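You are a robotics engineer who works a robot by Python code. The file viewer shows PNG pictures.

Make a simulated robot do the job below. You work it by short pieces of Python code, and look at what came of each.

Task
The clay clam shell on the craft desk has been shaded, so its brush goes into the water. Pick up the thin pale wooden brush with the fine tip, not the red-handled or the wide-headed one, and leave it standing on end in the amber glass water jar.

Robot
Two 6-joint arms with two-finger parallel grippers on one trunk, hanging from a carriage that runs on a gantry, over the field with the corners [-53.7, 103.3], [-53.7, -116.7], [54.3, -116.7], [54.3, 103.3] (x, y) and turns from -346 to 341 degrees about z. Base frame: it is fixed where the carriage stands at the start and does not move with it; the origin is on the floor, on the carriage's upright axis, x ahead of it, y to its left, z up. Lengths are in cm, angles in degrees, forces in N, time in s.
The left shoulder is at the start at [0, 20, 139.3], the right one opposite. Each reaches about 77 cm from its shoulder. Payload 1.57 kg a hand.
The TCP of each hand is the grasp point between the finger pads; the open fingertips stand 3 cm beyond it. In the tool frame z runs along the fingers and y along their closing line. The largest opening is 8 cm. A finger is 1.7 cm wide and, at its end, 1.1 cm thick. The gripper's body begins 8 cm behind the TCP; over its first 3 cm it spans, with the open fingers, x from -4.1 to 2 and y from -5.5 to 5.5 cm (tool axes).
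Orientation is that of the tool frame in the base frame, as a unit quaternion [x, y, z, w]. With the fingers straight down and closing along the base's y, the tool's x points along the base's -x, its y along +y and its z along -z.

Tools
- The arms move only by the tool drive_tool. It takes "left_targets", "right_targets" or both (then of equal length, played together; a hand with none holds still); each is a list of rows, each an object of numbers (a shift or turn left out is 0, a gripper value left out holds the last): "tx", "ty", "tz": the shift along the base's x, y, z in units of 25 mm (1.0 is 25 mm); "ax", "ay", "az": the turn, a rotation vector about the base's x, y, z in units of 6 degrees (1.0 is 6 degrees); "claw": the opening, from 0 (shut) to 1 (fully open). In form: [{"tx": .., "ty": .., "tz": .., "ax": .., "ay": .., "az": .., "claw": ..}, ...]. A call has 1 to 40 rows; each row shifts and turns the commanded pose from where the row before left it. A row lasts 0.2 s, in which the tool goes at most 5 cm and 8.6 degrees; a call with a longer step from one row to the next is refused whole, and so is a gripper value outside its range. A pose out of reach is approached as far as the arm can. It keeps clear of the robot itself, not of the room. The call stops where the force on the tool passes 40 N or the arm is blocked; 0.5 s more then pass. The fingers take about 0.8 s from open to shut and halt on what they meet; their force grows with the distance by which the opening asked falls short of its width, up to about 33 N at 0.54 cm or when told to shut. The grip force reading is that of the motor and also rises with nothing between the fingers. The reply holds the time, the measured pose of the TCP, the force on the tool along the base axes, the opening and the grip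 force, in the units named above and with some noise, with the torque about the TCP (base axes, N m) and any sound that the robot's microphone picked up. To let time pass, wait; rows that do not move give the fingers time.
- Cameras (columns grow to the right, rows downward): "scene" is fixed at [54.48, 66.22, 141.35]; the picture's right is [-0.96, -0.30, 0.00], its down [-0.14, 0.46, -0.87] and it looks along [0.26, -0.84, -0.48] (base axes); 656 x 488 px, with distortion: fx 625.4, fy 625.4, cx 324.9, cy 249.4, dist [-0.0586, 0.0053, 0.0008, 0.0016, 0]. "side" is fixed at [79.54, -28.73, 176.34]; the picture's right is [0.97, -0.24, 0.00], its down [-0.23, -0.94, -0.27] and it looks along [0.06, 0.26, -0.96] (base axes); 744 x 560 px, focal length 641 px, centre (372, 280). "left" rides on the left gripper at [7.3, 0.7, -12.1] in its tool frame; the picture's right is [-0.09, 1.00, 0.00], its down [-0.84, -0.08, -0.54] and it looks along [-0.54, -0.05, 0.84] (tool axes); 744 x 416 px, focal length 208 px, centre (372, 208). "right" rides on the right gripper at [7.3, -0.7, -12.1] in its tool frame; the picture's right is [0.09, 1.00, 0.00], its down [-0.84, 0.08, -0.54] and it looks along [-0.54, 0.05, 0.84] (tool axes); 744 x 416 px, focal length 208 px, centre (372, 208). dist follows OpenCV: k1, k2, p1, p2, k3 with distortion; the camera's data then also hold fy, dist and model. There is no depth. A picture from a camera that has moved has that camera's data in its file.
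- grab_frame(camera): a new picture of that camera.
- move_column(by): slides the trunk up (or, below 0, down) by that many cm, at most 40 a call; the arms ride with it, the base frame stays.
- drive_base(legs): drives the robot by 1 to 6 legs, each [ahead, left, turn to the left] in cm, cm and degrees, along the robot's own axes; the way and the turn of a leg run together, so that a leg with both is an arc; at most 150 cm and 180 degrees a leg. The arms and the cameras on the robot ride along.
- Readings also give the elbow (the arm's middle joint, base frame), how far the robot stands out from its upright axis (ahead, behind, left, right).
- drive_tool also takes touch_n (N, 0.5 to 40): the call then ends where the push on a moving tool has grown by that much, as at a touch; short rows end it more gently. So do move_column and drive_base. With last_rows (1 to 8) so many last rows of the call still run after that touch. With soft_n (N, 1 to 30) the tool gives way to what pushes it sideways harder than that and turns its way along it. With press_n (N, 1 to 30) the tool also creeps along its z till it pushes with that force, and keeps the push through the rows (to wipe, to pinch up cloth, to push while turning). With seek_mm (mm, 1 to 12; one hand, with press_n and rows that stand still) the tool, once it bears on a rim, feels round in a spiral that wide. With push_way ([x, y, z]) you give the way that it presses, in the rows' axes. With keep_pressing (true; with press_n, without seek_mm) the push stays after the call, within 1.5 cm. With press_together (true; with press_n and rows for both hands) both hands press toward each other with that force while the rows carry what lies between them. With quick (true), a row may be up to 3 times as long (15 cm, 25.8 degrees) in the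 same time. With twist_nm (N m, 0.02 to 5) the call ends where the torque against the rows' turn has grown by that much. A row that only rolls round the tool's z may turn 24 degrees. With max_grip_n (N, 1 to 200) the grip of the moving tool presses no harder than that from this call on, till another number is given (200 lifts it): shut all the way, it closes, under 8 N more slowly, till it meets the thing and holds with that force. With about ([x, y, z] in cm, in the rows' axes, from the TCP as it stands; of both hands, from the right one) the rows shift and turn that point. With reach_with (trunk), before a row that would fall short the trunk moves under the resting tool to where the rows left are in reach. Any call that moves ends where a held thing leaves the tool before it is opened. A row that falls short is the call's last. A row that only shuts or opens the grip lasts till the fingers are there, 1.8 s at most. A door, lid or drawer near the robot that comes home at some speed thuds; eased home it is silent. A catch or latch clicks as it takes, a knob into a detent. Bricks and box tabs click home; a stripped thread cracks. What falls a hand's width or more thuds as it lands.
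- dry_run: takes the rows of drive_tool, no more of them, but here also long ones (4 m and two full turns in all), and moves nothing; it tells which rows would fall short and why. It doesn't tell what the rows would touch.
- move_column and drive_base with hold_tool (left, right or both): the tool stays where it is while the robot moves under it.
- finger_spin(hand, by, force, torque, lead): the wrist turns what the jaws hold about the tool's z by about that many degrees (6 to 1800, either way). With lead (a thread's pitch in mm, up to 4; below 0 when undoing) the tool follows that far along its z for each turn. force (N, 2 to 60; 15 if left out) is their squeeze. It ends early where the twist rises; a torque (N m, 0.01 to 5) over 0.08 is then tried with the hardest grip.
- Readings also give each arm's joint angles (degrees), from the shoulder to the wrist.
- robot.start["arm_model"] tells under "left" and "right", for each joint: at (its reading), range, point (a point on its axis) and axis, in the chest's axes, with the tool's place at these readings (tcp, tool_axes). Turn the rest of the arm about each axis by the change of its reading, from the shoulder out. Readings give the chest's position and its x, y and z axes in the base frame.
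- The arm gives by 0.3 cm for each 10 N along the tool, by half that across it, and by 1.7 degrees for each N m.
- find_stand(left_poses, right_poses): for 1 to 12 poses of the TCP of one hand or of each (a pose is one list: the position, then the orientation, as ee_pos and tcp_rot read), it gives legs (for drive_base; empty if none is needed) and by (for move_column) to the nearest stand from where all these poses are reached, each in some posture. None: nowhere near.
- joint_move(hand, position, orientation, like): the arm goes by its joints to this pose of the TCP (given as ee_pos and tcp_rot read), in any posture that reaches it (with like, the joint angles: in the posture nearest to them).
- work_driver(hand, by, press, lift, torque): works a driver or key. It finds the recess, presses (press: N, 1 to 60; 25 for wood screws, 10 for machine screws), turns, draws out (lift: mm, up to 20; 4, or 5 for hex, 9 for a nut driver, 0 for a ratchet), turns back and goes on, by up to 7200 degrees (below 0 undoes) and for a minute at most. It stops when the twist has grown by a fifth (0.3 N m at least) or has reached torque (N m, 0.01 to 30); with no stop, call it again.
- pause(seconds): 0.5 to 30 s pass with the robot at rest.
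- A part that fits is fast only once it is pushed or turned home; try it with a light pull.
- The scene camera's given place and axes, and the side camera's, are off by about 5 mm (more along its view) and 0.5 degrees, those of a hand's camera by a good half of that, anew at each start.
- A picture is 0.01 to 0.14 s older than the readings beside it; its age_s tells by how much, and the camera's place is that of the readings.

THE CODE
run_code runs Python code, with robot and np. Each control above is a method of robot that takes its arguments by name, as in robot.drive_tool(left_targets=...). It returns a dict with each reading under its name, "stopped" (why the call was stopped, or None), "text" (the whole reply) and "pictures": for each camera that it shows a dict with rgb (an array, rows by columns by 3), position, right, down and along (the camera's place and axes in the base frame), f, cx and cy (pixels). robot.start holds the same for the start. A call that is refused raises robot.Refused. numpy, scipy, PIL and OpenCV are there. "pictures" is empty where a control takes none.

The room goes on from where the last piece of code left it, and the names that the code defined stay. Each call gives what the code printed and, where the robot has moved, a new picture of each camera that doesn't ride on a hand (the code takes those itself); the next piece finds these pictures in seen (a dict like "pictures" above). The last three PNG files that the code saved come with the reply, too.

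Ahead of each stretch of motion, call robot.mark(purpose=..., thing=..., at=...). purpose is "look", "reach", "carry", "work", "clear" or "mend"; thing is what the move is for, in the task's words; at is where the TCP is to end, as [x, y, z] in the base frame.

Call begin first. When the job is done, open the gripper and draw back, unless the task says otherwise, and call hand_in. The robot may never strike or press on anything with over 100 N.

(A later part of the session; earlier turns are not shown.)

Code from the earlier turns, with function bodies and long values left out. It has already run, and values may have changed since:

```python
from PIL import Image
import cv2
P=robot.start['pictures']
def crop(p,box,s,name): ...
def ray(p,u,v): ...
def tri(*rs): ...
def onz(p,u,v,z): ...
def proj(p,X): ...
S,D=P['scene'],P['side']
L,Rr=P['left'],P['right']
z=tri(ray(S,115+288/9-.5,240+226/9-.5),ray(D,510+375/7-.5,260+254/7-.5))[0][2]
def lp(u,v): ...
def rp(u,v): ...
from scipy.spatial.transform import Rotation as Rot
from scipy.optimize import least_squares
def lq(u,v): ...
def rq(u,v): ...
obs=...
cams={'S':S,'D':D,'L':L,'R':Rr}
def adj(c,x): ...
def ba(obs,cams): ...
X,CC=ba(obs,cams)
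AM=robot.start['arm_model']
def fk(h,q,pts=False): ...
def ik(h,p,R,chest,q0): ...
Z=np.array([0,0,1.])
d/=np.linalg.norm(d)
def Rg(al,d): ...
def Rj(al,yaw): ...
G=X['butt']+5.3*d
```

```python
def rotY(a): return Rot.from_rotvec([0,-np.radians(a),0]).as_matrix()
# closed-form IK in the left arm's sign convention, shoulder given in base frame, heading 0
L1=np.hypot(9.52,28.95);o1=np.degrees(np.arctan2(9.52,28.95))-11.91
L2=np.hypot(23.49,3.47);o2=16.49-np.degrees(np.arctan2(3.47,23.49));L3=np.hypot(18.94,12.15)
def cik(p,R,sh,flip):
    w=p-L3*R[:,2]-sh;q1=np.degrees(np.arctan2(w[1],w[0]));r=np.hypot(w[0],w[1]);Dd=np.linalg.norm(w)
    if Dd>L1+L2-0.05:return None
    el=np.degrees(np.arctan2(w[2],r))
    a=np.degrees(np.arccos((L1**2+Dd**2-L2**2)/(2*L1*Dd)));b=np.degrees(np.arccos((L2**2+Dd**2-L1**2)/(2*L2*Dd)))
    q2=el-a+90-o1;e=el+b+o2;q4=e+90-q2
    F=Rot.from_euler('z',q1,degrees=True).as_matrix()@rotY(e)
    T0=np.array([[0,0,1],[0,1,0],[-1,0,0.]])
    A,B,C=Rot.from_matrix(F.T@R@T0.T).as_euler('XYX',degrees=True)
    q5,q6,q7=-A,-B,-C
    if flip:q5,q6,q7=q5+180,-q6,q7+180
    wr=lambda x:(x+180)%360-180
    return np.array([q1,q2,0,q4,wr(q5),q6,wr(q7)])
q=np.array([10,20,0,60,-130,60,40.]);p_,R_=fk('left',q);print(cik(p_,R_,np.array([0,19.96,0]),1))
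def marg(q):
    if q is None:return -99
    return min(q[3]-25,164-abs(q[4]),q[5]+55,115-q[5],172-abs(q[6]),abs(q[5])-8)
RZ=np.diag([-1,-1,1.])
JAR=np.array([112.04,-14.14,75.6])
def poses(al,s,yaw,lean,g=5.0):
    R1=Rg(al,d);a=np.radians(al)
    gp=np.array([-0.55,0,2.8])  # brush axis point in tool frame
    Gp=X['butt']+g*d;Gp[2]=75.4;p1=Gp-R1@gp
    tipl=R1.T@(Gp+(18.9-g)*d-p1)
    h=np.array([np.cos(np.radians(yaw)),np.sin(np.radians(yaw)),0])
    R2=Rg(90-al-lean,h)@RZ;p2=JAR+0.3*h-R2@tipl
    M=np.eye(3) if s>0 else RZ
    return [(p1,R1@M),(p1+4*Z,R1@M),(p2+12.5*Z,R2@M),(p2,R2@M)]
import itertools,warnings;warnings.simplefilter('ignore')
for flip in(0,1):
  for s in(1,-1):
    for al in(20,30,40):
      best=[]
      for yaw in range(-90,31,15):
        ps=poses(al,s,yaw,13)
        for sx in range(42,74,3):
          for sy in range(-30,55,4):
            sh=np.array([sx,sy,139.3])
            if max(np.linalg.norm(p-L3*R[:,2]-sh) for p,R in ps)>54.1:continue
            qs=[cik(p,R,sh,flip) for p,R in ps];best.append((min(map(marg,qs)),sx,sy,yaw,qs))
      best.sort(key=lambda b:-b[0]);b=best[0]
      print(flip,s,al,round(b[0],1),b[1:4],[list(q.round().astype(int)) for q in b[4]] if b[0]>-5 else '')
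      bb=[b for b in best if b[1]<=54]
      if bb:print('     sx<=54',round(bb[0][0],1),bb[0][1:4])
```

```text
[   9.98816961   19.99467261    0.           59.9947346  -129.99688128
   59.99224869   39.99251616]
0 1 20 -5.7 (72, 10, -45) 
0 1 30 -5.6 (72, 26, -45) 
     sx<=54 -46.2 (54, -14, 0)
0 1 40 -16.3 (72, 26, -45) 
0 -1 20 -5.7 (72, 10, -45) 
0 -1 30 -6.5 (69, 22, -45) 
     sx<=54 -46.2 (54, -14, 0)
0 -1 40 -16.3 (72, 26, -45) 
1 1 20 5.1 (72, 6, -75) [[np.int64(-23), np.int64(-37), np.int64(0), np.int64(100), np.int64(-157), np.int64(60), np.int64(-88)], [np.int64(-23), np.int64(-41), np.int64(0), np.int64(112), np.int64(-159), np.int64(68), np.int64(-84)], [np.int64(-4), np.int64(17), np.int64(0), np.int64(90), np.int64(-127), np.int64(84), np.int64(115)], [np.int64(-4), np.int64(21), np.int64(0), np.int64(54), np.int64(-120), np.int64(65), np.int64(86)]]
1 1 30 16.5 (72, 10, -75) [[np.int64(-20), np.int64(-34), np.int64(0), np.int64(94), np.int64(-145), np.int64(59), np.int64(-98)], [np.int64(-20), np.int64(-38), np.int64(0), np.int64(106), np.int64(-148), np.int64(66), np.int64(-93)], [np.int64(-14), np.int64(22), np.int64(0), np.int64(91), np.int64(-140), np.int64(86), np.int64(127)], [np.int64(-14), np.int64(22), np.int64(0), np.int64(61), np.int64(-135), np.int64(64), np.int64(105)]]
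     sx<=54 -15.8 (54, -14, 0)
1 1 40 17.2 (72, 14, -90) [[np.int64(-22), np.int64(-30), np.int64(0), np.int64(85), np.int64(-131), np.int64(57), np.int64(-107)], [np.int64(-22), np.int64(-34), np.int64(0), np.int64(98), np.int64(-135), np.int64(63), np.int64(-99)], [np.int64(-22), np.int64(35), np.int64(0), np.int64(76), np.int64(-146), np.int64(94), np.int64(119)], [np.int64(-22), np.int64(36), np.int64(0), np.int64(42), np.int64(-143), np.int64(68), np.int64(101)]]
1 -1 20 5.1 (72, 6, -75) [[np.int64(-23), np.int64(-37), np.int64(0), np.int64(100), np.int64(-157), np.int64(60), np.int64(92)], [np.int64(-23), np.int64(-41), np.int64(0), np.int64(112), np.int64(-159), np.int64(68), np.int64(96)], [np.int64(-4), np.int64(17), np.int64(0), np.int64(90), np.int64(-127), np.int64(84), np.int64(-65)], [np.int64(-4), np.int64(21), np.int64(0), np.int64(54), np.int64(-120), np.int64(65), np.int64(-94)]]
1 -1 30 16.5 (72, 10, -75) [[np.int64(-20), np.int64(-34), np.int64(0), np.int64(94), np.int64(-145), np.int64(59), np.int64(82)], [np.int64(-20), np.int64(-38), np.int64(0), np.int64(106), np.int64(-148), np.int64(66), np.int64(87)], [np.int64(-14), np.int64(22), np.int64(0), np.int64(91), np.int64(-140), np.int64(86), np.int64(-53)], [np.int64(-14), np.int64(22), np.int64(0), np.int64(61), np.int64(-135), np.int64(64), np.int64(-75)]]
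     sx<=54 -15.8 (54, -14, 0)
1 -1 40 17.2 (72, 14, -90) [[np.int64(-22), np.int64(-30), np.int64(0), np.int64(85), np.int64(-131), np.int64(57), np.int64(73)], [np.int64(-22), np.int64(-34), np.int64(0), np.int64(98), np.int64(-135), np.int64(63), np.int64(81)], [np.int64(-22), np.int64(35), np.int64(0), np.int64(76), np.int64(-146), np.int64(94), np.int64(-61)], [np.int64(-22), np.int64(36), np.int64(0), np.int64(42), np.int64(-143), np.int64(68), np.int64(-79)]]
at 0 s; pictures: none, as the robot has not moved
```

```python
for sz in(131,127,123):
  for s in(1,-1):
    for al in(25,30,35):
      best=[]
      for yaw in range(-75,1,15):
        ps=poses(al,s,yaw,13)
        for sx in range(38,54,3):
          for sy in range(-30,30,4):
            sh=np.array([sx,sy,sz])
            if max(np.linalg.norm(p-L3*R[:,2]-sh) for p,R in ps)>53:continue
            qs=[cik(p,R,sh,1) for p,R in ps];best.append((min(map(marg,qs)),sx,sy,yaw,qs))
      best.sort(key=lambda b:-b[0])
      if best:
        b=best[0];print(sz,s,al,round(b[0],1),b[1:4],[q.round().astype(int).tolist() for q in b[4]])
```

```text
131 1 25 2.1 (53, 2, 0) [[11, -7, 0, 100, -156, 102, -108], [11, -7, 0, 110, -155, 111, -104], [-21, 41, 0, 73, 162, 65, -159], [-21, 40, 0, 44, 152, 37, -144]]
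131 1 30 -0.3 (53, 2, 0) [[15, -5, 0, 96, -152, 103, -112], [15, -5, 0, 106, -151, 112, -107], [-20, 45, 0, 70, 164, 70, -160], [-20, 44, 0, 41, 158, 42, -149]]
131 1 35 -1.7 (53, -22, -15) [[54, 32, 0, 40, -165, 103, -154], [54, 27, 0, 58, -163, 117, -150], [14, 47, 0, 69, -161, 78, 153], [14, 45, 0, 43, -156, 52, 142]]
131 -1 25 2.1 (53, 2, 0) [[11, -7, 0, 100, -156, 102, 72], [11, -7, 0, 110, -155, 111, 76], [-21, 41, 0, 73, 162, 65, 21], [-21, 40, 0, 44, 152, 37, 36]]
131 -1 30 -0.3 (53, 2, 0) [[15, -5, 0, 96, -152, 103, 68], [15, -5, 0, 106, -151, 112, 73], [-20, 45, 0, 70, 164, 70, 20], [-20, 44, 0, 41, 158, 42, 31]]
131 -1 35 -1.7 (53, -22, -15) [[54, 32, 0, 40, -165, 103, 26], [54, 27, 0, 58, -163, 117, 30], [14, 47, 0, 69, -161, 78, -27], [14, 45, 0, 43, -156, 52, -38]]
127 1 25 -0.2 (53, 6, -45) [[1, -7, 0, 110, -154, 106, -94], [1, -6, 0, 119, -153, 115, -90], [-10, 49, 0, 66, -151, 71, 147], [-10, 47, 0, 39, -142, 47, 129]]
127 1 30 -0.4 (53, 6, 0) [[6, -7, 0, 107, -150, 107, -98], [6, -6, 0, 116, -148, 115, -93], [-25, 51, 0, 67, 161, 74, -157], [-25, 47, 0, 44, 156, 50, -147]]
127 1 35 -5.8 (53, 2, -30) [[19, -4, 0, 102, -147, 113, -110], [19, -3, 0, 111, -144, 121, -104], [-11, 52, 0, 69, -167, 80, 164], [-11, 46, 0, 50, -165, 57, 157]]
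127 -1 25 -0.2 (53, 6, -45) [[1, -7, 0, 110, -154, 106, 86], [1, -6, 0, 119, -153, 115, 90], [-10, 49, 0, 66, -151, 71, -33], [-10, 47, 0, 39, -142, 47, -51]]
127 -1 30 -0.4 (53, 6, 0) [[6, -7, 0, 107, -150, 107, 82], [6, -6, 0, 116, -148, 115, 87], [-25, 51, 0, 67, 161, 74, 23], [-25, 47, 0, 44, 156, 50, 33]]
127 -1 35 -5.8 (53, 2, -30) [[19, -4, 0, 102, -147, 113, 70], [19, -3, 0, 111, -144, 121, 76], [-11, 52, 0, 69, -167, 80, -16], [-11, 46, 0, 50, -165, 57, -23]]
123 1 25 -4.1 (53, 14, -15) [[-18, -4, 0, 117, -154, 107, -73], [-18, -1, 0, 124, -152, 116, -68], [-29, 55, 0, 64, 168, 68, -167], [-29, 50, 0, 45, 164, 44, -160]]
123 1 30 -4.0 (53, 10, -45) [[-4, -6, 0, 116, -148, 111, -85], [-4, -4, 0, 124, -145, 119, -78], [-15, 59, 0, 60, -158, 77, 153], [-15, 53, 0, 42, -154, 55, 143]]
123 1 35 -8.6 (53, 6, -45) [[10, -5, 0, 113, -143, 116, -96], [10, -3, 0, 121, -140, 124, -89], [-12, 61, 0, 58, -158, 83, 151], [-12, 54, 0, 43, -156, 62, 142]]
123 -1 25 -4.1 (53, 14, -15) [[-18, -4, 0, 117, -154, 107, 107], [-18, -1, 0, 124, -152, 116, 112], [-29, 55, 0, 64, 168, 68, 13], [-29, 50, 0, 45, 164, 44, 20]]
123 -1 30 -4.0 (53, 10, -45) [[-4, -6, 0, 116, -148, 111, 95], [-4, -4, 0, 124, -145, 119, 102], [-15, 59, 0, 60, -158, 77, -27], [-15, 53, 0, 42, -154, 55, -37]]
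123 -1 35 -8.6 (53, 6, -45) [[10, -5, 0, 113, -143, 116, 84], [10, -3, 0, 121, -140, 124, 91], [-12, 61, 0, 58, -158, 83, -29], [-12, 54, 0, 43, -156, 62, -38]]
at 0 s; pictures: none, as the robot has not moved
```

```python
for al in(25,30):
  for yaw in(-50,-60,-70):
    best=[];ps=poses(al,-1,yaw,12)
    for sx in range(56,72,2):
      for sy in range(-10,26,2):
        sh=np.array([sx,sy,139.3])
        ws=[p-L3*R[:,2]-sh for p,R in ps]
        if max(map(np.linalg.norm,ws))>52.5 or np.hypot(*ws[0][:2])<10:continue
        qs=[cik(p,R,sh,1) for p,R in ps];best.append((min(map(marg,qs)),sx,sy,yaw,qs))
    best.sort(key=lambda b:-b[0])
    for b in best[:2]:print(al,round(b[0],1),b[1:4],[q.round().astype(int).tolist() for q in b[4]])
ps=poses(30,-1,-60,12)
print(robot.find_stand(left_poses=[list(map(float,p))+list(map(float,Rot.from_matrix(R).as_quat())) for p,R in ps]))
```

```text
25 9.7 (66, 10, -50) [[-19, -25, 0, 93, -153, 66, 89], [-19, -29, 0, 106, -154, 74, 93], [-17, 19, 0, 90, -151, 64, -35], [-17, 22, 0, 56, -136, 38, -59]]
25 9.6 (66, 8, -50) [[-9, -26, 0, 94, -153, 70, 79], [-9, -29, 0, 106, -154, 78, 83], [-14, 18, 0, 91, -149, 66, -37], [-14, 20, 0, 58, -134, 41, -61]]
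25 9.7 (66, 10, -60) [[-19, -25, 0, 93, -153, 66, 89], [-19, -29, 0, 106, -154, 74, 93], [-14, 23, 0, 84, -142, 69, -48], [-14, 27, 0, 46, -126, 45, -76]]
25 9.6 (66, 8, -60) [[-9, -26, 0, 94, -153, 70, 79], [-9, -29, 0, 106, -154, 78, 83], [-11, 22, 0, 85, -140, 72, -50], [-11, 26, 0, 48, -126, 48, -77]]
25 3.1 (70, 16, -70) [[-58, -24, 0, 93, -159, 51, 127], [-58, -27, 0, 105, -161, 60, 131], [-21, 24, 0, 83, -140, 71, -50], [-21, 28, 0, 45, -125, 47, -79]]
25 0.2 (68, 0, -70) [[39, -26, 0, 94, -164, 87, 38], [39, -29, 0, 106, -164, 96, 40], [3, 23, 0, 85, -130, 88, -66], [3, 26, 0, 48, -124, 67, -93]]
30 11.8 (64, 6, -50) [[11, -21, 0, 88, -152, 80, 61], [11, -24, 0, 101, -152, 88, 65], [-12, 24, 0, 87, -151, 72, -37], [-12, 26, 0, 53, -140, 46, -58]]
30 11.4 (66, 6, -50) [[13, -24, 0, 90, -152, 80, 58], [13, -28, 0, 103, -153, 88, 63], [-12, 20, 0, 93, -152, 74, -36], [-12, 21, 0, 62, -142, 48, -55]]
30 15.1 (66, 12, -60) [[-19, -24, 0, 90, -147, 65, 85], [-19, -27, 0, 102, -149, 73, 90], [-18, 27, 0, 82, -148, 72, -42], [-18, 30, 0, 46, -136, 46, -65]]
30 14.8 (66, 10, -60) [[-9, -25, 0, 90, -148, 70, 76], [-9, -28, 0, 103, -149, 77, 81], [-15, 26, 0, 84, -147, 74, -44], [-15, 28, 0, 49, -136, 49, -67]]
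30 3.8 (68, 2, -70) [[37, -24, 0, 90, -160, 89, 38], [37, -28, 0, 103, -160, 97, 41], [-2, 24, 0, 87, -136, 89, -60], [-2, 26, 0, 53, -131, 67, -84]]
30 0.6 (68, 0, -70) [[45, -22, 0, 89, -163, 92, 32], [45, -26, 0, 102, -163, 101, 34], [1, 24, 0, 87, -135, 91, -62], [1, 26, 0, 53, -131, 69, -86]]
{'stopped': None, 'text': 'legs: [[54.0, -7.5, 0.0], [0.0, 0.0, -60.0]]\nby: 0.0', 'legs': [[54.0, -7.5, 0.0], [0.0, 0.0, -60.0]], 'by': 0.0, 'pictures': {}}
at 0 s; pictures: scene, side
```

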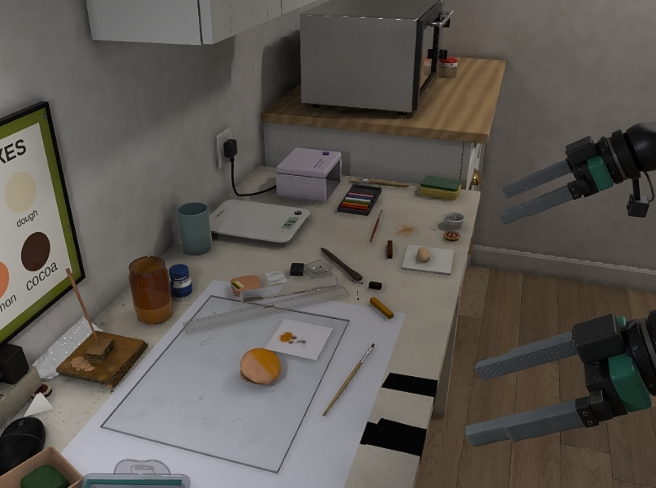

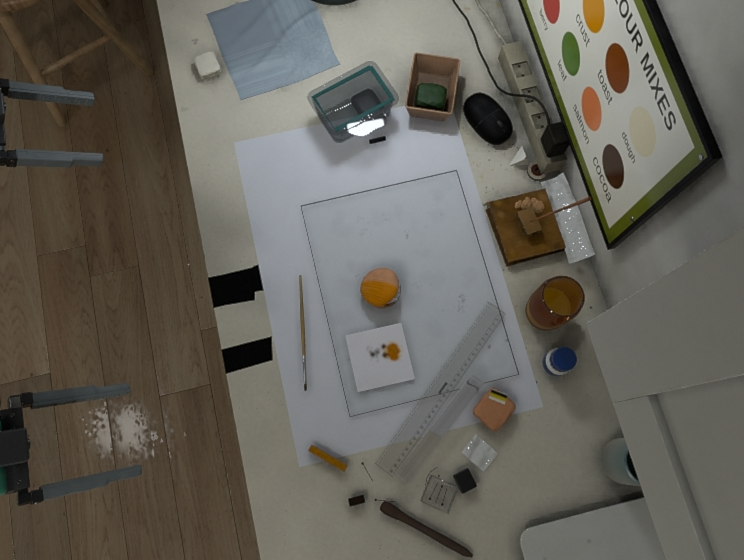

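```python
from scipy.spatial.transform import Slerp
sh=np.array([65.5,9.5,139.3]);hd=-52
ps=poses(27,-1,-56,12)
pre=(ps[0][0]-3*ps[0][1][:,2]+3*Z,ps[0][1])
q1=cik(*pre,sh,1);q0=np.array(AM['left']['at']);q0[0]+=hd
off=sh-np.array([0,19.96,0])
for t in np.linspace(0,1,11):
    p,R,pt=fk('left',q0+t*(q1-q0),True);print((p+off).round(0),'cam',(p+off+R@[7.3,.7,-12.1]).round(0),'wr',(pt[5]+off).round(0))
print(q1.round())
def sm(t):t=np.clip(t,0,1);return t*t*(3-2*t)
def carry(A,B,n):
    (p0,R0),(p1,R1)=A,B;sl=Slerp([0,1],Rot.from_matrix([R0,R1]));out=[]
    c1=p0+20*Z;c2=p1+(p0-p1)*np.array([.4,.4,0])+2*Z
    for t in np.linspace(0,1,n+1)[1:]:
        u=sm(t);p=(1-u)**3*p0+3*u*(1-u)**2*c1+3*u*u*(1-u)*c2+u**3*p1
        out.append((p,sl(sm((t-.17)/.8)).as_matrix()))
    return out
a=np.radians(27);tipl=np.array([.55,0,2.8])+13.9*np.array([-np.cos(a),0,np.sin(a)])
for p,R in carry(ps[0],ps[2],26):
    q=cik(p,R,sh,1);print(p.round(1),'tip',(p+R@tipl).round(1),q.round() if q is not None else None)
print(cik(*ps[3],sh,1).round())
```

```text
[ 97. -31. 102.] cam [ 89. -20. 102.] wr [ 86. -17. 114.]
[103. -26. 104.] cam [ 93. -16. 102.] wr [ 87. -13. 112.]
[106. -22. 107.] cam [ 96. -13. 102.] wr [ 87. -10. 111.]
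[106. -19. 110.] cam [ 98. -10. 103.] wr [ 87.  -7. 109.]
[104. -17. 111.] cam [ 98.  -7. 103.] wr [ 86.  -4. 108.]
[101. -17. 110.] cam [ 97.  -6. 103.] wr [ 85.  -1. 107.]
[ 97. -17. 106.] cam [ 95.  -4. 101.] wr [ 84.   1. 106.]
[ 93. -16. 100.] cam [92. -2. 98.] wr [ 82.   4. 105.]
[ 88. -13.  94.] cam [88.  1. 95.] wr [ 81.   6. 105.]
[82. -8. 88.] cam [83.  6. 92.] wr [ 79.   7. 104.]
[75. -1. 84.] cam [77. 10. 91.] wr [ 76.   9. 104.]
[  -5.  -29.    0.  109. -153.   84.   81.]
[74.4 -2.8 78.4] tip [ 71.9 -17.3  75.7] [ -12.  -25.    0.   93. -151.   70.   81.]
[74.4 -2.8 79.1] tip [ 71.9 -17.3  76.4] [ -12.  -25.    0.   95. -151.   71.   82.]
[74.5 -2.8 80.3] tip [ 71.9 -17.3  77.6] [ -12.  -26.    0.   99. -152.   73.   84.]
[74.7 -2.9 81.8] tip [ 72.1 -17.4  79.1] [ -12.  -27.    0.  103. -152.   77.   85.]
[75.  -3.  83.6] tip [ 72.4 -17.5  80.8] [ -12.  -28.    0.  108. -153.   80.   87.]
[75.6 -3.2 85.5] tip [ 72.7 -17.5  82.6] [ -14.  -28.    0.  113. -153.   84.   89.]
[76.4 -3.4 87.6] tip [ 72.9 -17.6  84.5] [ -15.  -28.    0.  118. -155.   87.   89.]
[77.5 -3.8 89.7] tip [ 73.3 -17.7  86.2] [ -17.  -26.    0.  123. -156.   91.   89.]
[79.  -4.3 91.8] tip [ 73.8 -17.6  87.7] [ -20.  -24.    0.  128. -158.   94.   87.]
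[80.8 -4.8 93.8] tip [ 74.6 -17.5  88.9] [ -22.  -21.    0.  131. -160.   98.   83.]
[82.8 -5.5 95.7] tip [ 75.8 -17.3  89.9] [ -23.  -18.    0.  133. -162.  101.   78.]
[85.2 -6.2 97.4] tip [ 77.4 -17.   90.5] [ -24.  -14.    0.  134. -164.  103.   71.]
[87.7 -7.  98.8] tip [ 79.4 -16.5  90.9] [ -25.  -10.    0.  134. -165.  103.   63.]
[ 90.4  -7.8 100.1] tip [ 81.9 -16.   90.9] [ -25.   -6.    0.  132. -166.  103.   53.]
[ 93.2  -8.7 101.1] tip [ 84.8 -15.5  90.8] [ -24.   -2.    0.  130. -166.  101.   43.]
[ 96.   -9.6 102. ] tip [ 88.1 -14.9  90.5] [ -23.    1.    0.  127. -166.   98.   32.]
[ 98.7 -10.4 102.6] tip [ 91.5 -14.5  90.1] [ -22.    4.    0.  122. -164.   94.   22.]
[101.3 -11.2 103. ] tip [ 95.1 -14.1  89.7] [ -21.    7.    0.  118. -162.   89.   11.]
[103.7 -12.  103.2] tip [ 98.6 -13.9  89.3] [ -19.   10.    0.  113. -160.   85.    0.]
[105.9 -12.7 103.3] tip [102.  -13.8  89. ] [ -18.   13.    0.  107. -157.   81.  -10.]
[107.8 -13.3 103.4] tip [105.  -13.8  88.7] [ -17.   15.    0.  102. -154.   78.  -20.]
[109.4 -13.8 103.3] tip [107.6 -13.9  88.5] [ -16.   18.    0.   97. -152.   75.  -28.]
[110.7 -14.2 103.2] tip [109.7 -14.1  88.3] [ -15.   20.    0.   92. -149.   72.  -35.]
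[111.6 -14.5 103.1] tip [111.2 -14.2  88.2] [ -15.   22.    0.   88. -148.   71.  -39.]
[112.2 -14.6 103.1] tip [112.  -14.3  88.1] [ -15.   23.    0.   86. -147.   70.  -42.]
[112.4 -14.7 103. ] tip [112.2 -14.4  88.1] [ -15.   23.    0.   85. -147.   70.  -42.]
[ -15.   26.    0.   50. -132.   44.  -67.]
at 0 s; pictures: none, as the robot has not moved
```

```python
th=np.radians(-52.2);B=np.array([49.7,-2.8])
al_=Rot.from_euler('z',-th/2).as_matrix()[:2,:2]@B/(np.sin(th/2)/(th/2))
end=np.r_[B,0]+Rot.from_euler('z',th).apply([51.9,20,101.7])
print(al_,end)
robot.mark(purpose='reach',thing='thin pale wooden brush',at=[float(x) for x in end])
r=robot.drive_base(legs=[[float(al_[0]),float(al_[1]),-52.2]]);print(r['text'])
```

```text
[47.48924671 20.03629534] [ 97.31297633 -31.55090407 101.7       ]
time_s: 3.1
left_ee_pos: [96.92, -32.15, 101.65]
left_tcp_rot: [0.389, 0.787, -0.212, 0.43]
left_force: [-0.5, -0.2, 0.5]
left_moment: [0.0, 0.0, -0.02]
left_finger_gap: 8.01
left_grasp_force: 0.0
left_joint angles: [0.0, 11.9, 0.0, 94.6, 0.0, -49.2, 0.0]
left_elbow: [70.93, 1.39, 110.52]
right_ee_pos: [65.31, -56.4, 104.04]
right_tcp_rot: [0.389, 0.787, -0.212, 0.43]
right_force: [-0.2, 1.1, -0.4]
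right_moment: [0.0, 0.0, 0.0]
right_finger_gap: 7.97
right_grasp_force: 0.0
right_joint angles: [0.0, 12.8, 0.0, 99.3, 0.0, -54.9, 0.0]
right_elbow: [39.94, -23.08, 110.64]
trunk travel left (down, up): [-55.3, 8.3]
robot x, y, heading: [49.68, -3.07, -52.6]
stands out: [54.9, 9.4, 26.3, 26.3]
chest position: [49.56, -3.15, 139.32]
chest axes: [[0.6079, -0.7941, -0.0001], [0.7941, 0.6079, 0.0], [0.0, -0.0001, 1.0]]
at 3 s; pictures: scene, side
```

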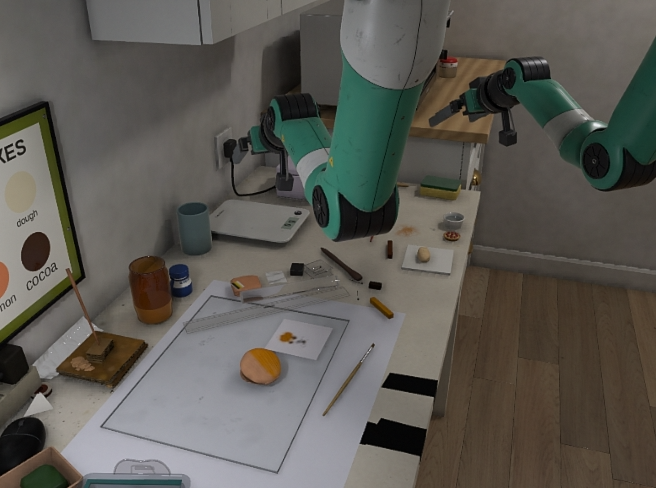

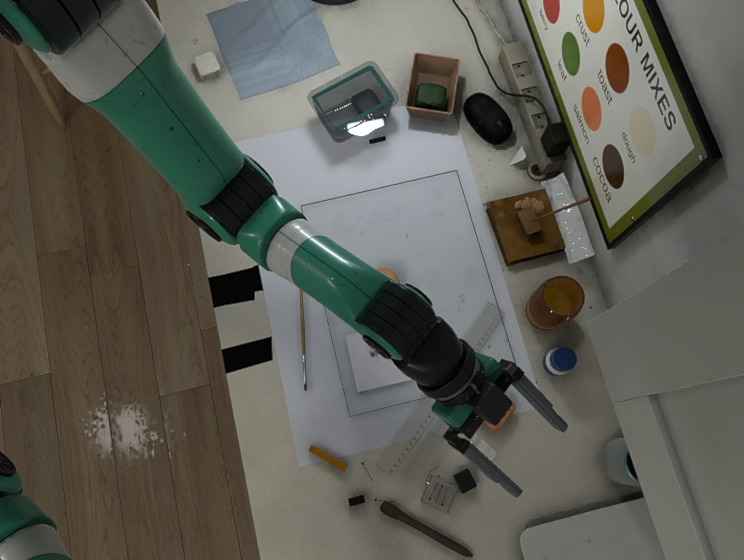

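```python
hd=r['robot x, y, heading'][2]
sh=np.array(r['chest position'])+19.96*np.array(r['chest axes'][1])
L1pic=robot.grab_frame(camera='left')['pictures']['left']
pre=(ps[0][0]-3*ps[0][1][:,2]+3.7*Z,ps[0][1])
q1=cik(*pre,sh,1);q1[0]-=hd;print(q1,pre[0])
fl=lambda v:[float(x) for x in v]
robot.mark(purpose='reach',thing='thin pale wooden brush',at=fl(ps[0][0]))
r=robot.joint_move(hand='left',position=fl(pre[0]),orientation=fl(Rot.from_matrix(pre[1]).as_quat()),like=fl(q1));print(r['text'])
L2pic=robot.grab_frame(camera='left')['pictures']['left']
crop(L2pic,(0,0,744,416),2,'a.png')
print(proj(L2pic,np.array([X['butt'],X['ferr'],X['tip'],X['m3']])))
```

```text
[  50.5133355   -29.07558845    0.          110.8850703  -153.21278888
   86.25013658   79.28941708] [74.62855042 -1.47841511 84.51753262]
time_s: 6.7
left_ee_pos: [74.73, -1.48, 84.45]
left_tcp_rot: [0.745, 0.624, -0.178, 0.151]
left_force: [-0.8, 0.1, 0.1]
left_moment: [0.02, 0.02, 0.02]
left_finger_gap: 8.01
left_grasp_force: 0.0
left_joint angles: [50.6, -29.1, 0.0, 110.9, -153.2, 86.3, 79.0]
left_elbow: [53.44, 9.62, 111.27]
right_ee_pos: [65.34, -56.43, 104.05]
right_tcp_rot: [0.389, 0.787, -0.212, 0.43]
right_force: [0.0, -0.4, 0.1]
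right_moment: [0.03, -0.04, 0.01]
right_finger_gap: 7.97
right_grasp_force: 0.0
right_joint angles: [0.0, 12.8, 0.0, 99.3, 0.0, -54.9, 0.0]
right_elbow: [39.61, -23.11, 110.61]
trunk travel left (down, up): [-55.3, 8.3]
robot x, y, heading: [49.72, -3.09, -52.6]
stands out: [54.9, 14.1, 34.1, 26.3]
chest position: [49.6, -3.18, 139.32]
chest axes: [[0.6076, -0.7942, 0.0], [0.7942, 0.6076, 0.0], [0.0, 0.0, 1.0]]
[[365.63236923  81.27474782]
 [376.3990589  184.87456319]
 [379.07539122 205.72453215]
 [419.30405393 214.81435407]]
at 7 s; pictures: scene, side, a.png
```

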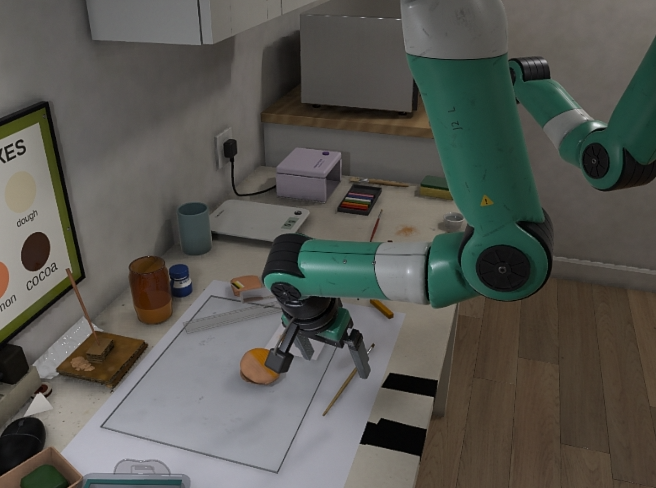

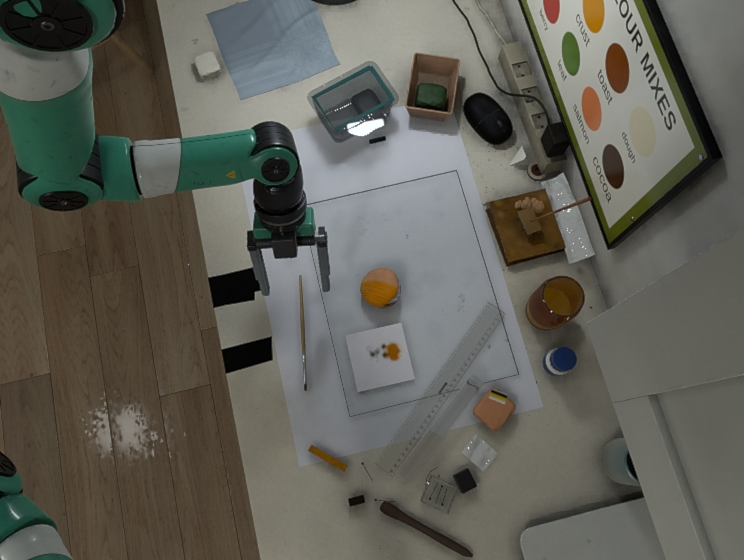

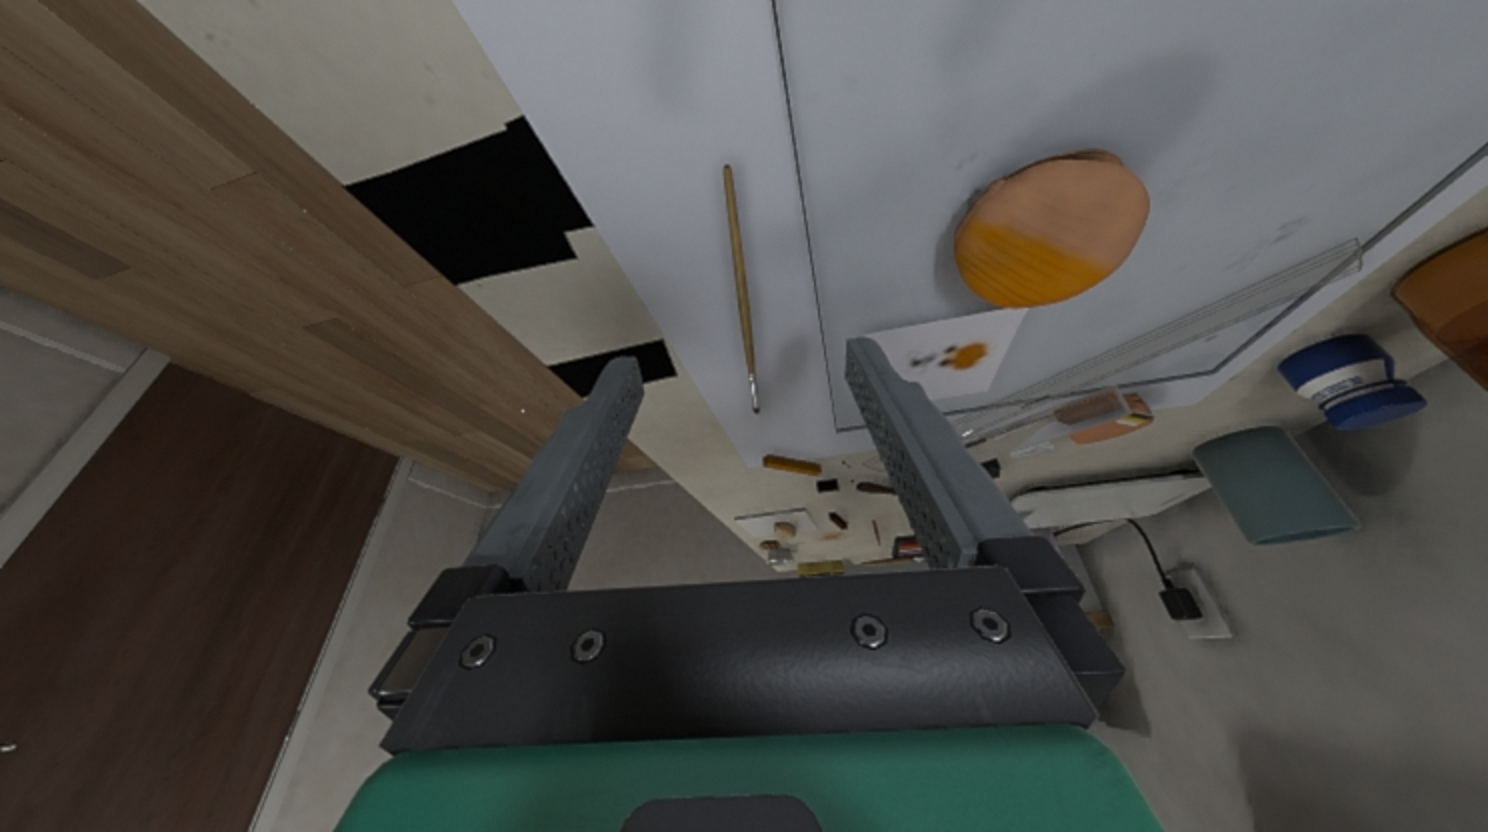

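```python
def pose(r,h='left'):return np.array(r[h+'_ee_pos']),Rot.from_quat(r[h+'_tcp_rot']).as_matrix()
obs2={k:dict(v) for k,v in obs.items()}
for k,uv in {'butt':(727,165),'ferr':(752,372),'tip':(757,412),'m3':(836,431),'m4':(1215,372),'blue':(1378,408)}.items():obs2[k]['H']=(uv[0]/2-.5,uv[1]/2-.5)
X2,CC2=ba(obs2,dict(cams,H=L2pic))
def overlay(c,rgb,pts,box,s,name,col=(0,255,0)):
    im=np.array(Image.fromarray(rgb).crop(box).resize(((box[2]-box[0])*s,(box[3]-box[1])*s),Image.BICUBIC))
    for u,v in proj(c,np.array(pts)):cv2.circle(im,(int((u+.5-box[0])*s),int((v+.5-box[1])*s)),2,col,-1)
    Image.fromarray(im).save(name)
p,R=pose(r)
fc=[p+R@[x,y,3] for x in(-.85,.85) for y in(-5.1,-4,4,5.1)]
overlay(CC2['H'],L2pic['rgb'],fc+[X2['butt'],X2['tip']],(290,70,460,225),6,'a.png')
overlay(CC2['S'],seen['scene']['rgb'],fc,(290,320,390,420),8,'b.png')
overlay(CC2['D'],seen['side']['rgb'],fc,(245,240,345,340),8,'c.png')
```

```text
butt [74.94  1.32 75.62] [75.01  1.36 75.34]
tip [ 71.65 -17.13  75.79] [ 71.77 -17.18  75.46]
ferr [ 72.57 -11.73  75.84] [ 72.67 -11.75  75.53]
m1 [77.62 12.95 75.53] [77.61 13.07 75.28]
m2 [105.03  12.95  75.36] [105.    13.16  75.16]
m3 [ 77.43 -22.62  75.66] [ 77.59 -22.68  75.35]
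m4 [104.68 -22.77  75.59] [104.84 -22.72  75.41]
rim [111.85 -14.26  85.95] [111.95 -14.05  85.73]
blue [110.98 -22.52  80.34] [111.09 -22.4   80.1 ]
[[ 0.41 -0.26 -0.11  0.4   0.08 -0.13]
 [-0.03 -0.11 -0.05 -0.28 -0.    0.2 ]
 [ 0.14  0.12 -0.01  0.05  0.01  0.27]
 [-0.34  0.02  0.09 -0.06 -0.02  0.23]
 [ 0.07 -0.02 -0.03 -0.05 -0.11 -0.11]] 18.53907318318466
at 7 s; pictures: a.png, b.png, c.png
```

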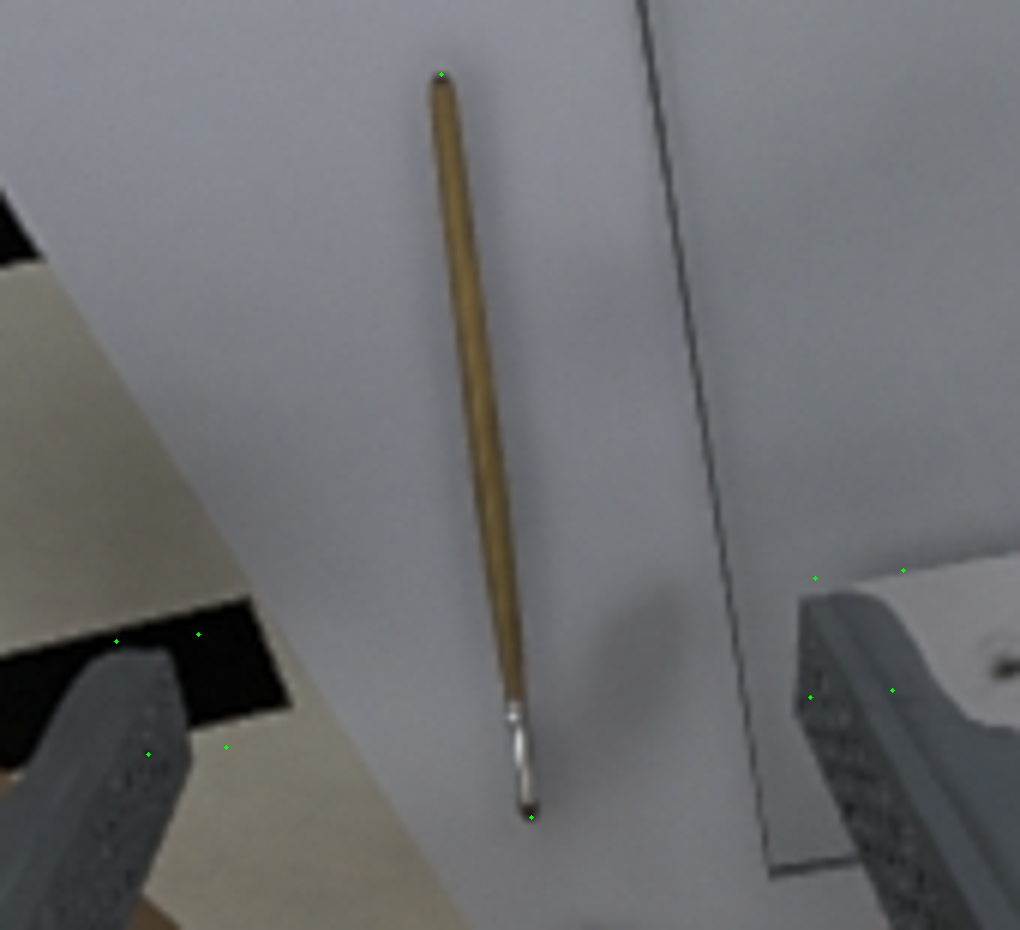

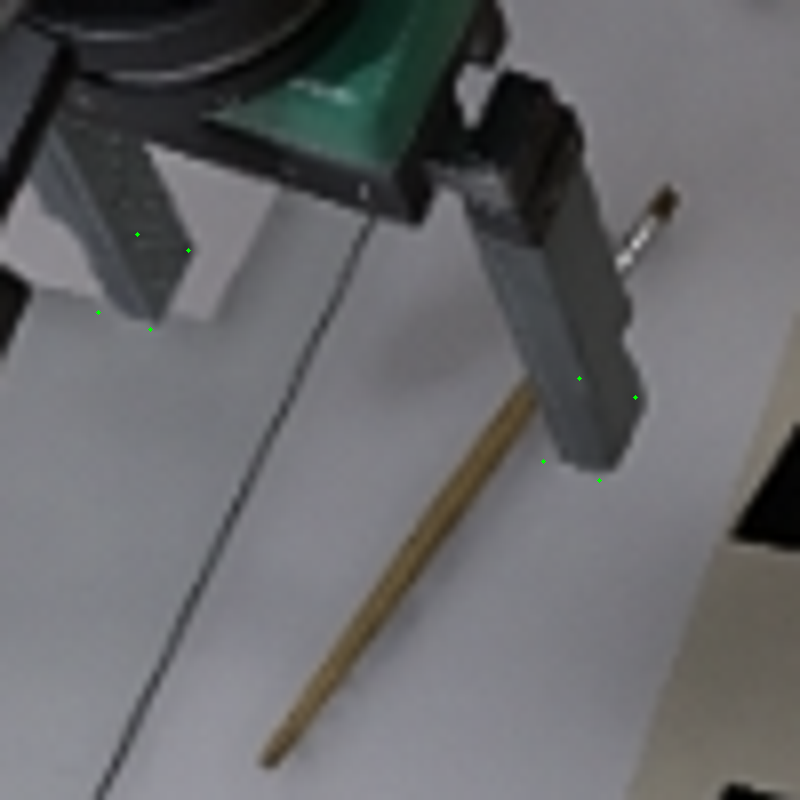

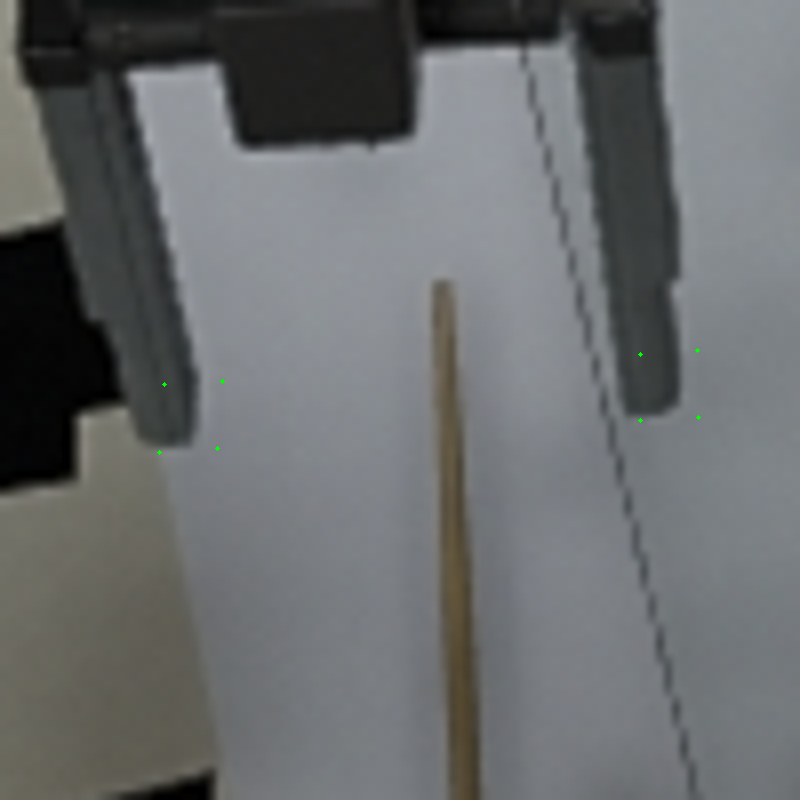

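```python
def rows(A,path,claws=None):
    p0,R0=A;out=[]
    for i,(p,R) in enumerate(path):
        t=(p-p0)/2.5;w=np.degrees(Rot.from_matrix(R@R0.T).as_rotvec())/6
        o=dict(zip(('tx','ty','tz','ax','ay','az'),fl(np.r_[t,w])))
        if claws is not None:o['claw']=float(claws[i])
        out.append(o);p0,R0=p,R
    return out
def line(A,B,n,ease=sm):
    sl=Slerp([0,1],Rot.from_matrix([A[1],B[1]]))
    return [(A[0]+ease(t)*(B[0]-A[0]),sl(ease(t)).as_matrix()) for t in np.linspace(0,1,n+1)[1:]]
OFF=np.array([0.27,0,-0.05])
d=X2['tip']-X2['butt'];d[2]=0;d/=np.linalg.norm(d)
Rgr=Rg(26,d)@RZ;corner=np.array([.85,0,3])
Gp=X2['butt']+OFF+5.2*d;Gp[2]=75.5
Bp=(Gp-Rgr@corner,Rgr);A=pose(r)
print(Bp[0],cik(*Bp,sh,1).round())
robot.mark(purpose='reach',thing='thin pale wooden brush',at=fl(Bp[0]-.45*Z))
r=robot.drive_tool(left_targets=rows(A,line(A,Bp,8),[.8,.6,.45,.32,.3,.3,.3,.3]));print(r['stopped'],r['left_ee_pos'],r['left_force'],r['left_finger_gap'])
if not r['stopped'] and abs(r['left_force'][2])<3:
    r=robot.drive_tool(left_targets=[{'tz':-.04}]*8+[{'tz':.04}],touch_n=2.5,last_rows=1);print(r['text'])
p,R=pose(r);print('corner',p+R@corner)
H=robot.grab_frame(camera='left')['pictures']['left'];crop(H,(290,70,460,260),5,'a.png')
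crop(robot.grab_frame(camera='scene')['pictures']['scene'],(295,330,395,430),8,'b.png')
```

```text
[74.47689372 -3.21816202 78.56899761] [ -13.  -25.    0.   94. -152.   70.   83.]
None [74.34, -3.11, 78.65] [-0.6, 0.4, -1.0] 2.55
time_s: 11.1
left_ee_pos: [74.38, -3.28, 78.29]
left_tcp_rot: [0.745, 0.628, -0.171, 0.145]
left_force: [-0.3, 0.0, 0.3]
left_moment: [0.0, 0.03, 0.02]
left_finger_gap: 2.25
left_grasp_force: 0.0
left_joint angles: [39.1, -24.7, 0.0, 92.8, -152.1, 68.7, 83.3]
left_elbow: [56.14, 11.02, 110.57]
right_ee_pos: [65.33, -56.43, 104.05]
right_tcp_rot: [0.389, 0.787, -0.212, 0.43]
right_force: [-0.1, 0.4, -1.2]
right_moment: [0.03, -0.02, 0.01]
right_finger_gap: 7.97
right_grasp_force: 0.1
right_joint angles: [0.0, 12.8, 0.0, 99.4, 0.0, -54.9, 0.0]
right_elbow: [39.61, -23.11, 110.61]
left joints allow a turn about the tool's z of: [250.0, -90.0]
a touch in row 7; it went on from row 9
trunk travel left (down, up): [-55.3, 8.3]
robot x, y, heading: [49.72, -3.09, -52.6]
stands out: [54.9, 14.6, 32.5, 26.3]
chest position: [49.59, -3.18, 139.32]
chest axes: [[0.6076, -0.7942, 0.0], [0.7942, 0.6076, 0.0], [0.0, 0.0, 1.0]]
corner [74.29152249 -3.81944282 75.22019981]
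at 11 s; pictures: scene, side, a.png, b.png
```

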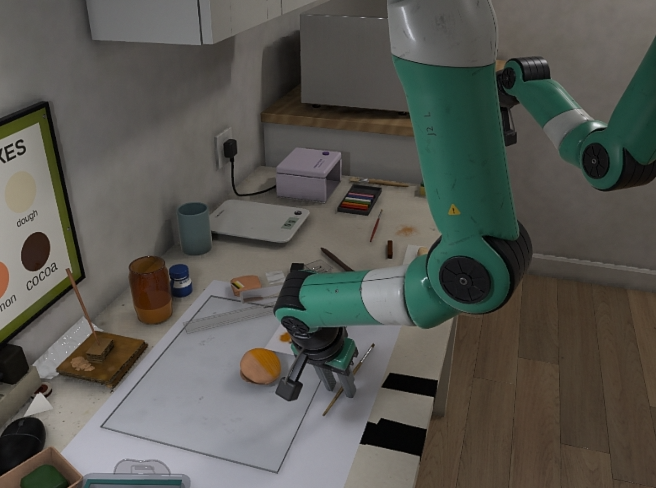

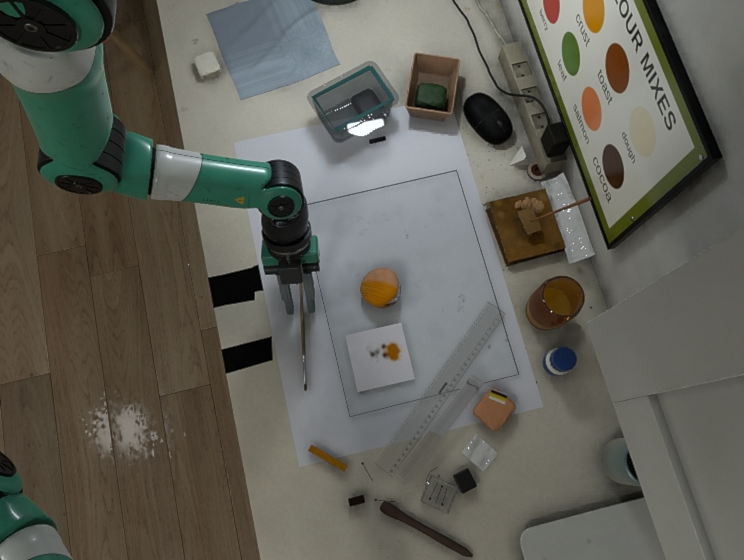

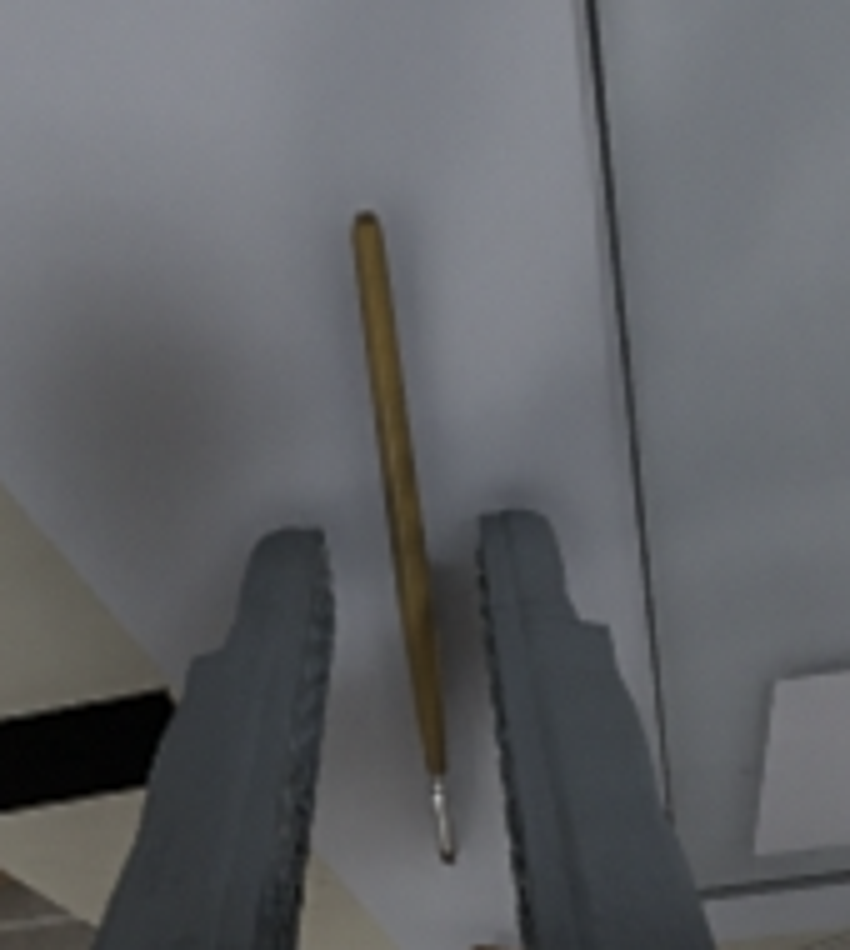

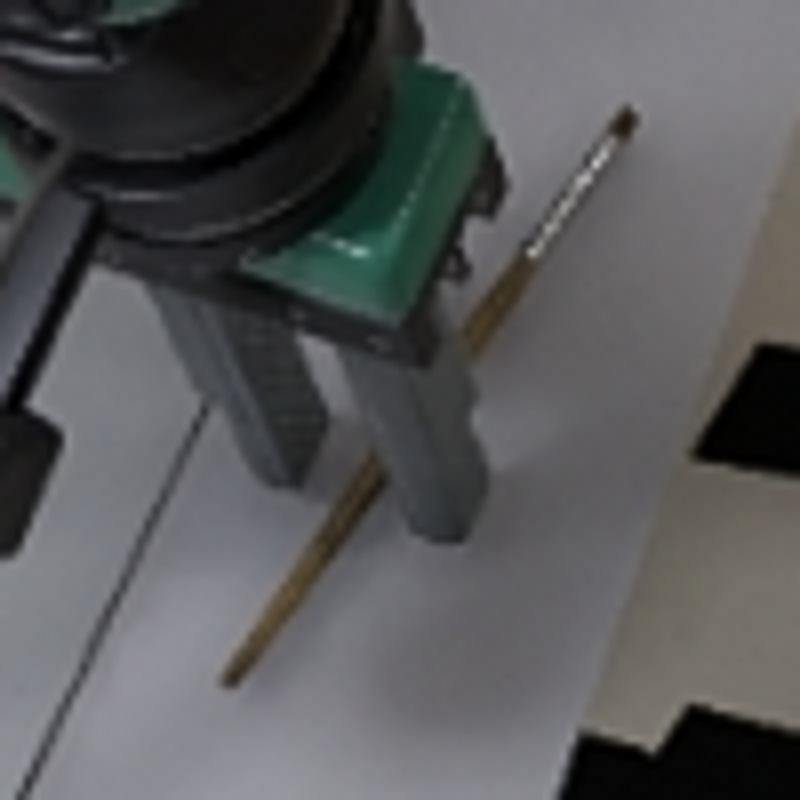

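```python
r=robot.drive_tool(left_targets=[{'tz':-.025,'claw':0},{'claw':0},{},{},{}],max_grip_n=22);print(r['stopped'],r['left_ee_pos'],r['left_force'],r['left_finger_gap'],r['left_grasp_force'])
H=robot.grab_frame(camera='left')['pictures']['left'];crop(H,(290,70,460,260),5,'a.png')
A=pose(r);OFF=np.array([0.2,0,0.0])
tipl=A[1].T@(X2['tip']+OFF-A[0]);buttl=A[1].T@(X2['butt']+OFF-A[0]);print(tipl,buttl)
tipl[1]=0;buttl[1]=0
RIM=X2['rim']+OFF
yaw=-58;h=np.array([np.cos(np.radians(yaw)),np.sin(np.radians(yaw)),0])
Rtop=Rg(90-26-6,h)@RZ;Top=(RIM+2.8*Z+.3*h-Rtop@tipl,Rtop)
def carry(A,B,n,bend):
    (p0,R0),(p1,R1)=A,B;sl=Slerp([0,1],Rot.from_matrix([R0,R1]));out=[]
    c1=p0+17*Z;c2=p1+(p0-p1)*np.array([.4,.3,0])+1*Z
    for t in np.linspace(0,1,n+1)[1:]:
        u=sm(t);p=(1-u)**3*p0+3*u*(1-u)**2*c1+3*u*u*(1-u)*c2+u**3*p1
        s=sm((t-.12)/.86)
        out.append((p,Rot.from_euler('z',bend*4*s*(1-s),degrees=True).as_matrix()@sl(s).as_matrix()))
    return out
path=carry(A,Top,28,-14)
for p,R in path:print(p.round(1),'tip',(p+R@tipl).round(1),cik(p,R,sh,1).round())
rw=rows(A,path);print(max(6*np.linalg.norm([o['ax'],o['ay'],o['az']]) for o in rw))
print(robot.dry_run(left_targets=rw)['text'])
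```

```text
None [74.34, -3.28, 78.12] [-0.7, -0.4, -0.5] 0.44 20.2
[-11.53069043   0.01940818   8.53528906] [5.46082959 0.06807996 0.44399954]
[74.3 -3.3 78.3] tip [ 72.  -17.2  75.7] [ -14.  -25.    0.   93. -152.   69.   84.]
[74.4 -3.3 78.8] tip [ 72.  -17.2  76.2] [ -14.  -25.    0.   95. -152.   70.   84.]
[74.4 -3.3 79.7] tip [ 72.  -17.2  77. ] [ -14.  -26.    0.   97. -153.   72.   85.]
[74.5 -3.3 80.7] tip [ 72.1 -17.2  78.1] [ -13.  -27.    0.  100. -153.   74.   86.]
[74.7 -3.3 81.8] tip [ 72.3 -17.2  79.3] [ -13.  -27.    0.  103. -153.   76.   86.]
[75.1 -3.3 83. ] tip [ 72.6 -17.2  80.6] [ -11.  -27.    0.  106. -153.   80.   86.]
[75.6 -3.3 84.2] tip [ 73.1 -17.2  82. ] [  -9.  -27.    0.  109. -152.   83.   85.]
[76.3 -3.3 85.2] tip [ 73.7 -17.2  83.3] [  -7.  -26.    0.  110. -151.   86.   83.]
[77.3 -3.2 86.1] tip [ 74.7 -17.3  84.5] [  -4.  -25.    0.  111. -150.   89.   82.]
[78.5 -3.2 86.8] tip [ 75.9 -17.3  85.6] [  -2.  -23.    0.  111. -148.   91.   81.]
[79.8 -3.2 87.3] tip [ 77.4 -17.3  86.5] [   0.  -21.    0.  110. -147.   93.   80.]
[81.4 -3.2 87.6] tip [ 79.2 -17.4  87.2] [   2.  -18.    0.  107. -145.   94.   79.]
[83.2 -3.2 87.6] tip [ 81.3 -17.4  87.7] [   4.  -15.    0.  104. -143.   95.   78.]
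[85.2 -3.2 87.4] tip [ 83.6 -17.4  88.1] [   6.  -12.    0.  100. -141.   94.   78.]
[87.2 -3.1 87.1] tip [ 86.2 -17.4  88.3] [   7.   -9.    0.   95. -139.   92.   78.]
[89.3 -3.1 86.7] tip [ 88.9 -17.4  88.4] [   8.   -5.    0.   89. -137.   90.   77.]
[91.4 -3.1 86.2] tip [ 91.7 -17.3  88.4] [   9.   -2.    0.   83. -135.   87.   77.]
[93.5 -3.1 85.7] tip [ 94.6 -17.1  88.4] [   9.    1.    0.   77. -132.   83.   77.]
[95.5 -3.1 85.2] tip [ 97.5 -16.9  88.3] [  10.    4.    0.   71. -130.   79.   76.]
[97.3 -3.  84.7] tip [100.3 -16.6  88.3] [  10.    7.    0.   65. -127.   75.   75.]
[99.1 -3.  84.3] tip [102.9 -16.3  88.3] [  10.    9.    0.   59. -124.   71.   74.]
[100.6  -3.   84. ] tip [105.3 -15.9  88.3] [  10.   11.    0.   53. -120.   67.   73.]
[102.   -3.   83.7] tip [107.4 -15.5  88.3] [   9.   13.    0.   49. -117.   63.   72.]
[103.1  -3.   83.5] tip [109.2 -15.1  88.4] [   9.   15.    0.   44. -114.   60.   71.]
[104.   -3.   83.4] tip [110.6 -14.7  88.4] [   9.   16.    0.   41. -111.   57.   69.]
[104.7  -3.   83.3] tip [111.6 -14.5  88.5] [   8.   18.    0.   38. -108.   55.   68.]
[105.1  -3.   83.3] tip [112.2 -14.3  88.5] [   8.   18.    0.   36. -107.   54.   67.]
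[105.2  -3.   83.3] tip [112.3 -14.3  88.5] [   8.   19.    0.   35. -106.   54.   66.]
4.1601080595389615
every row is in reach
at 13 s; pictures: scene, side, a.png
```

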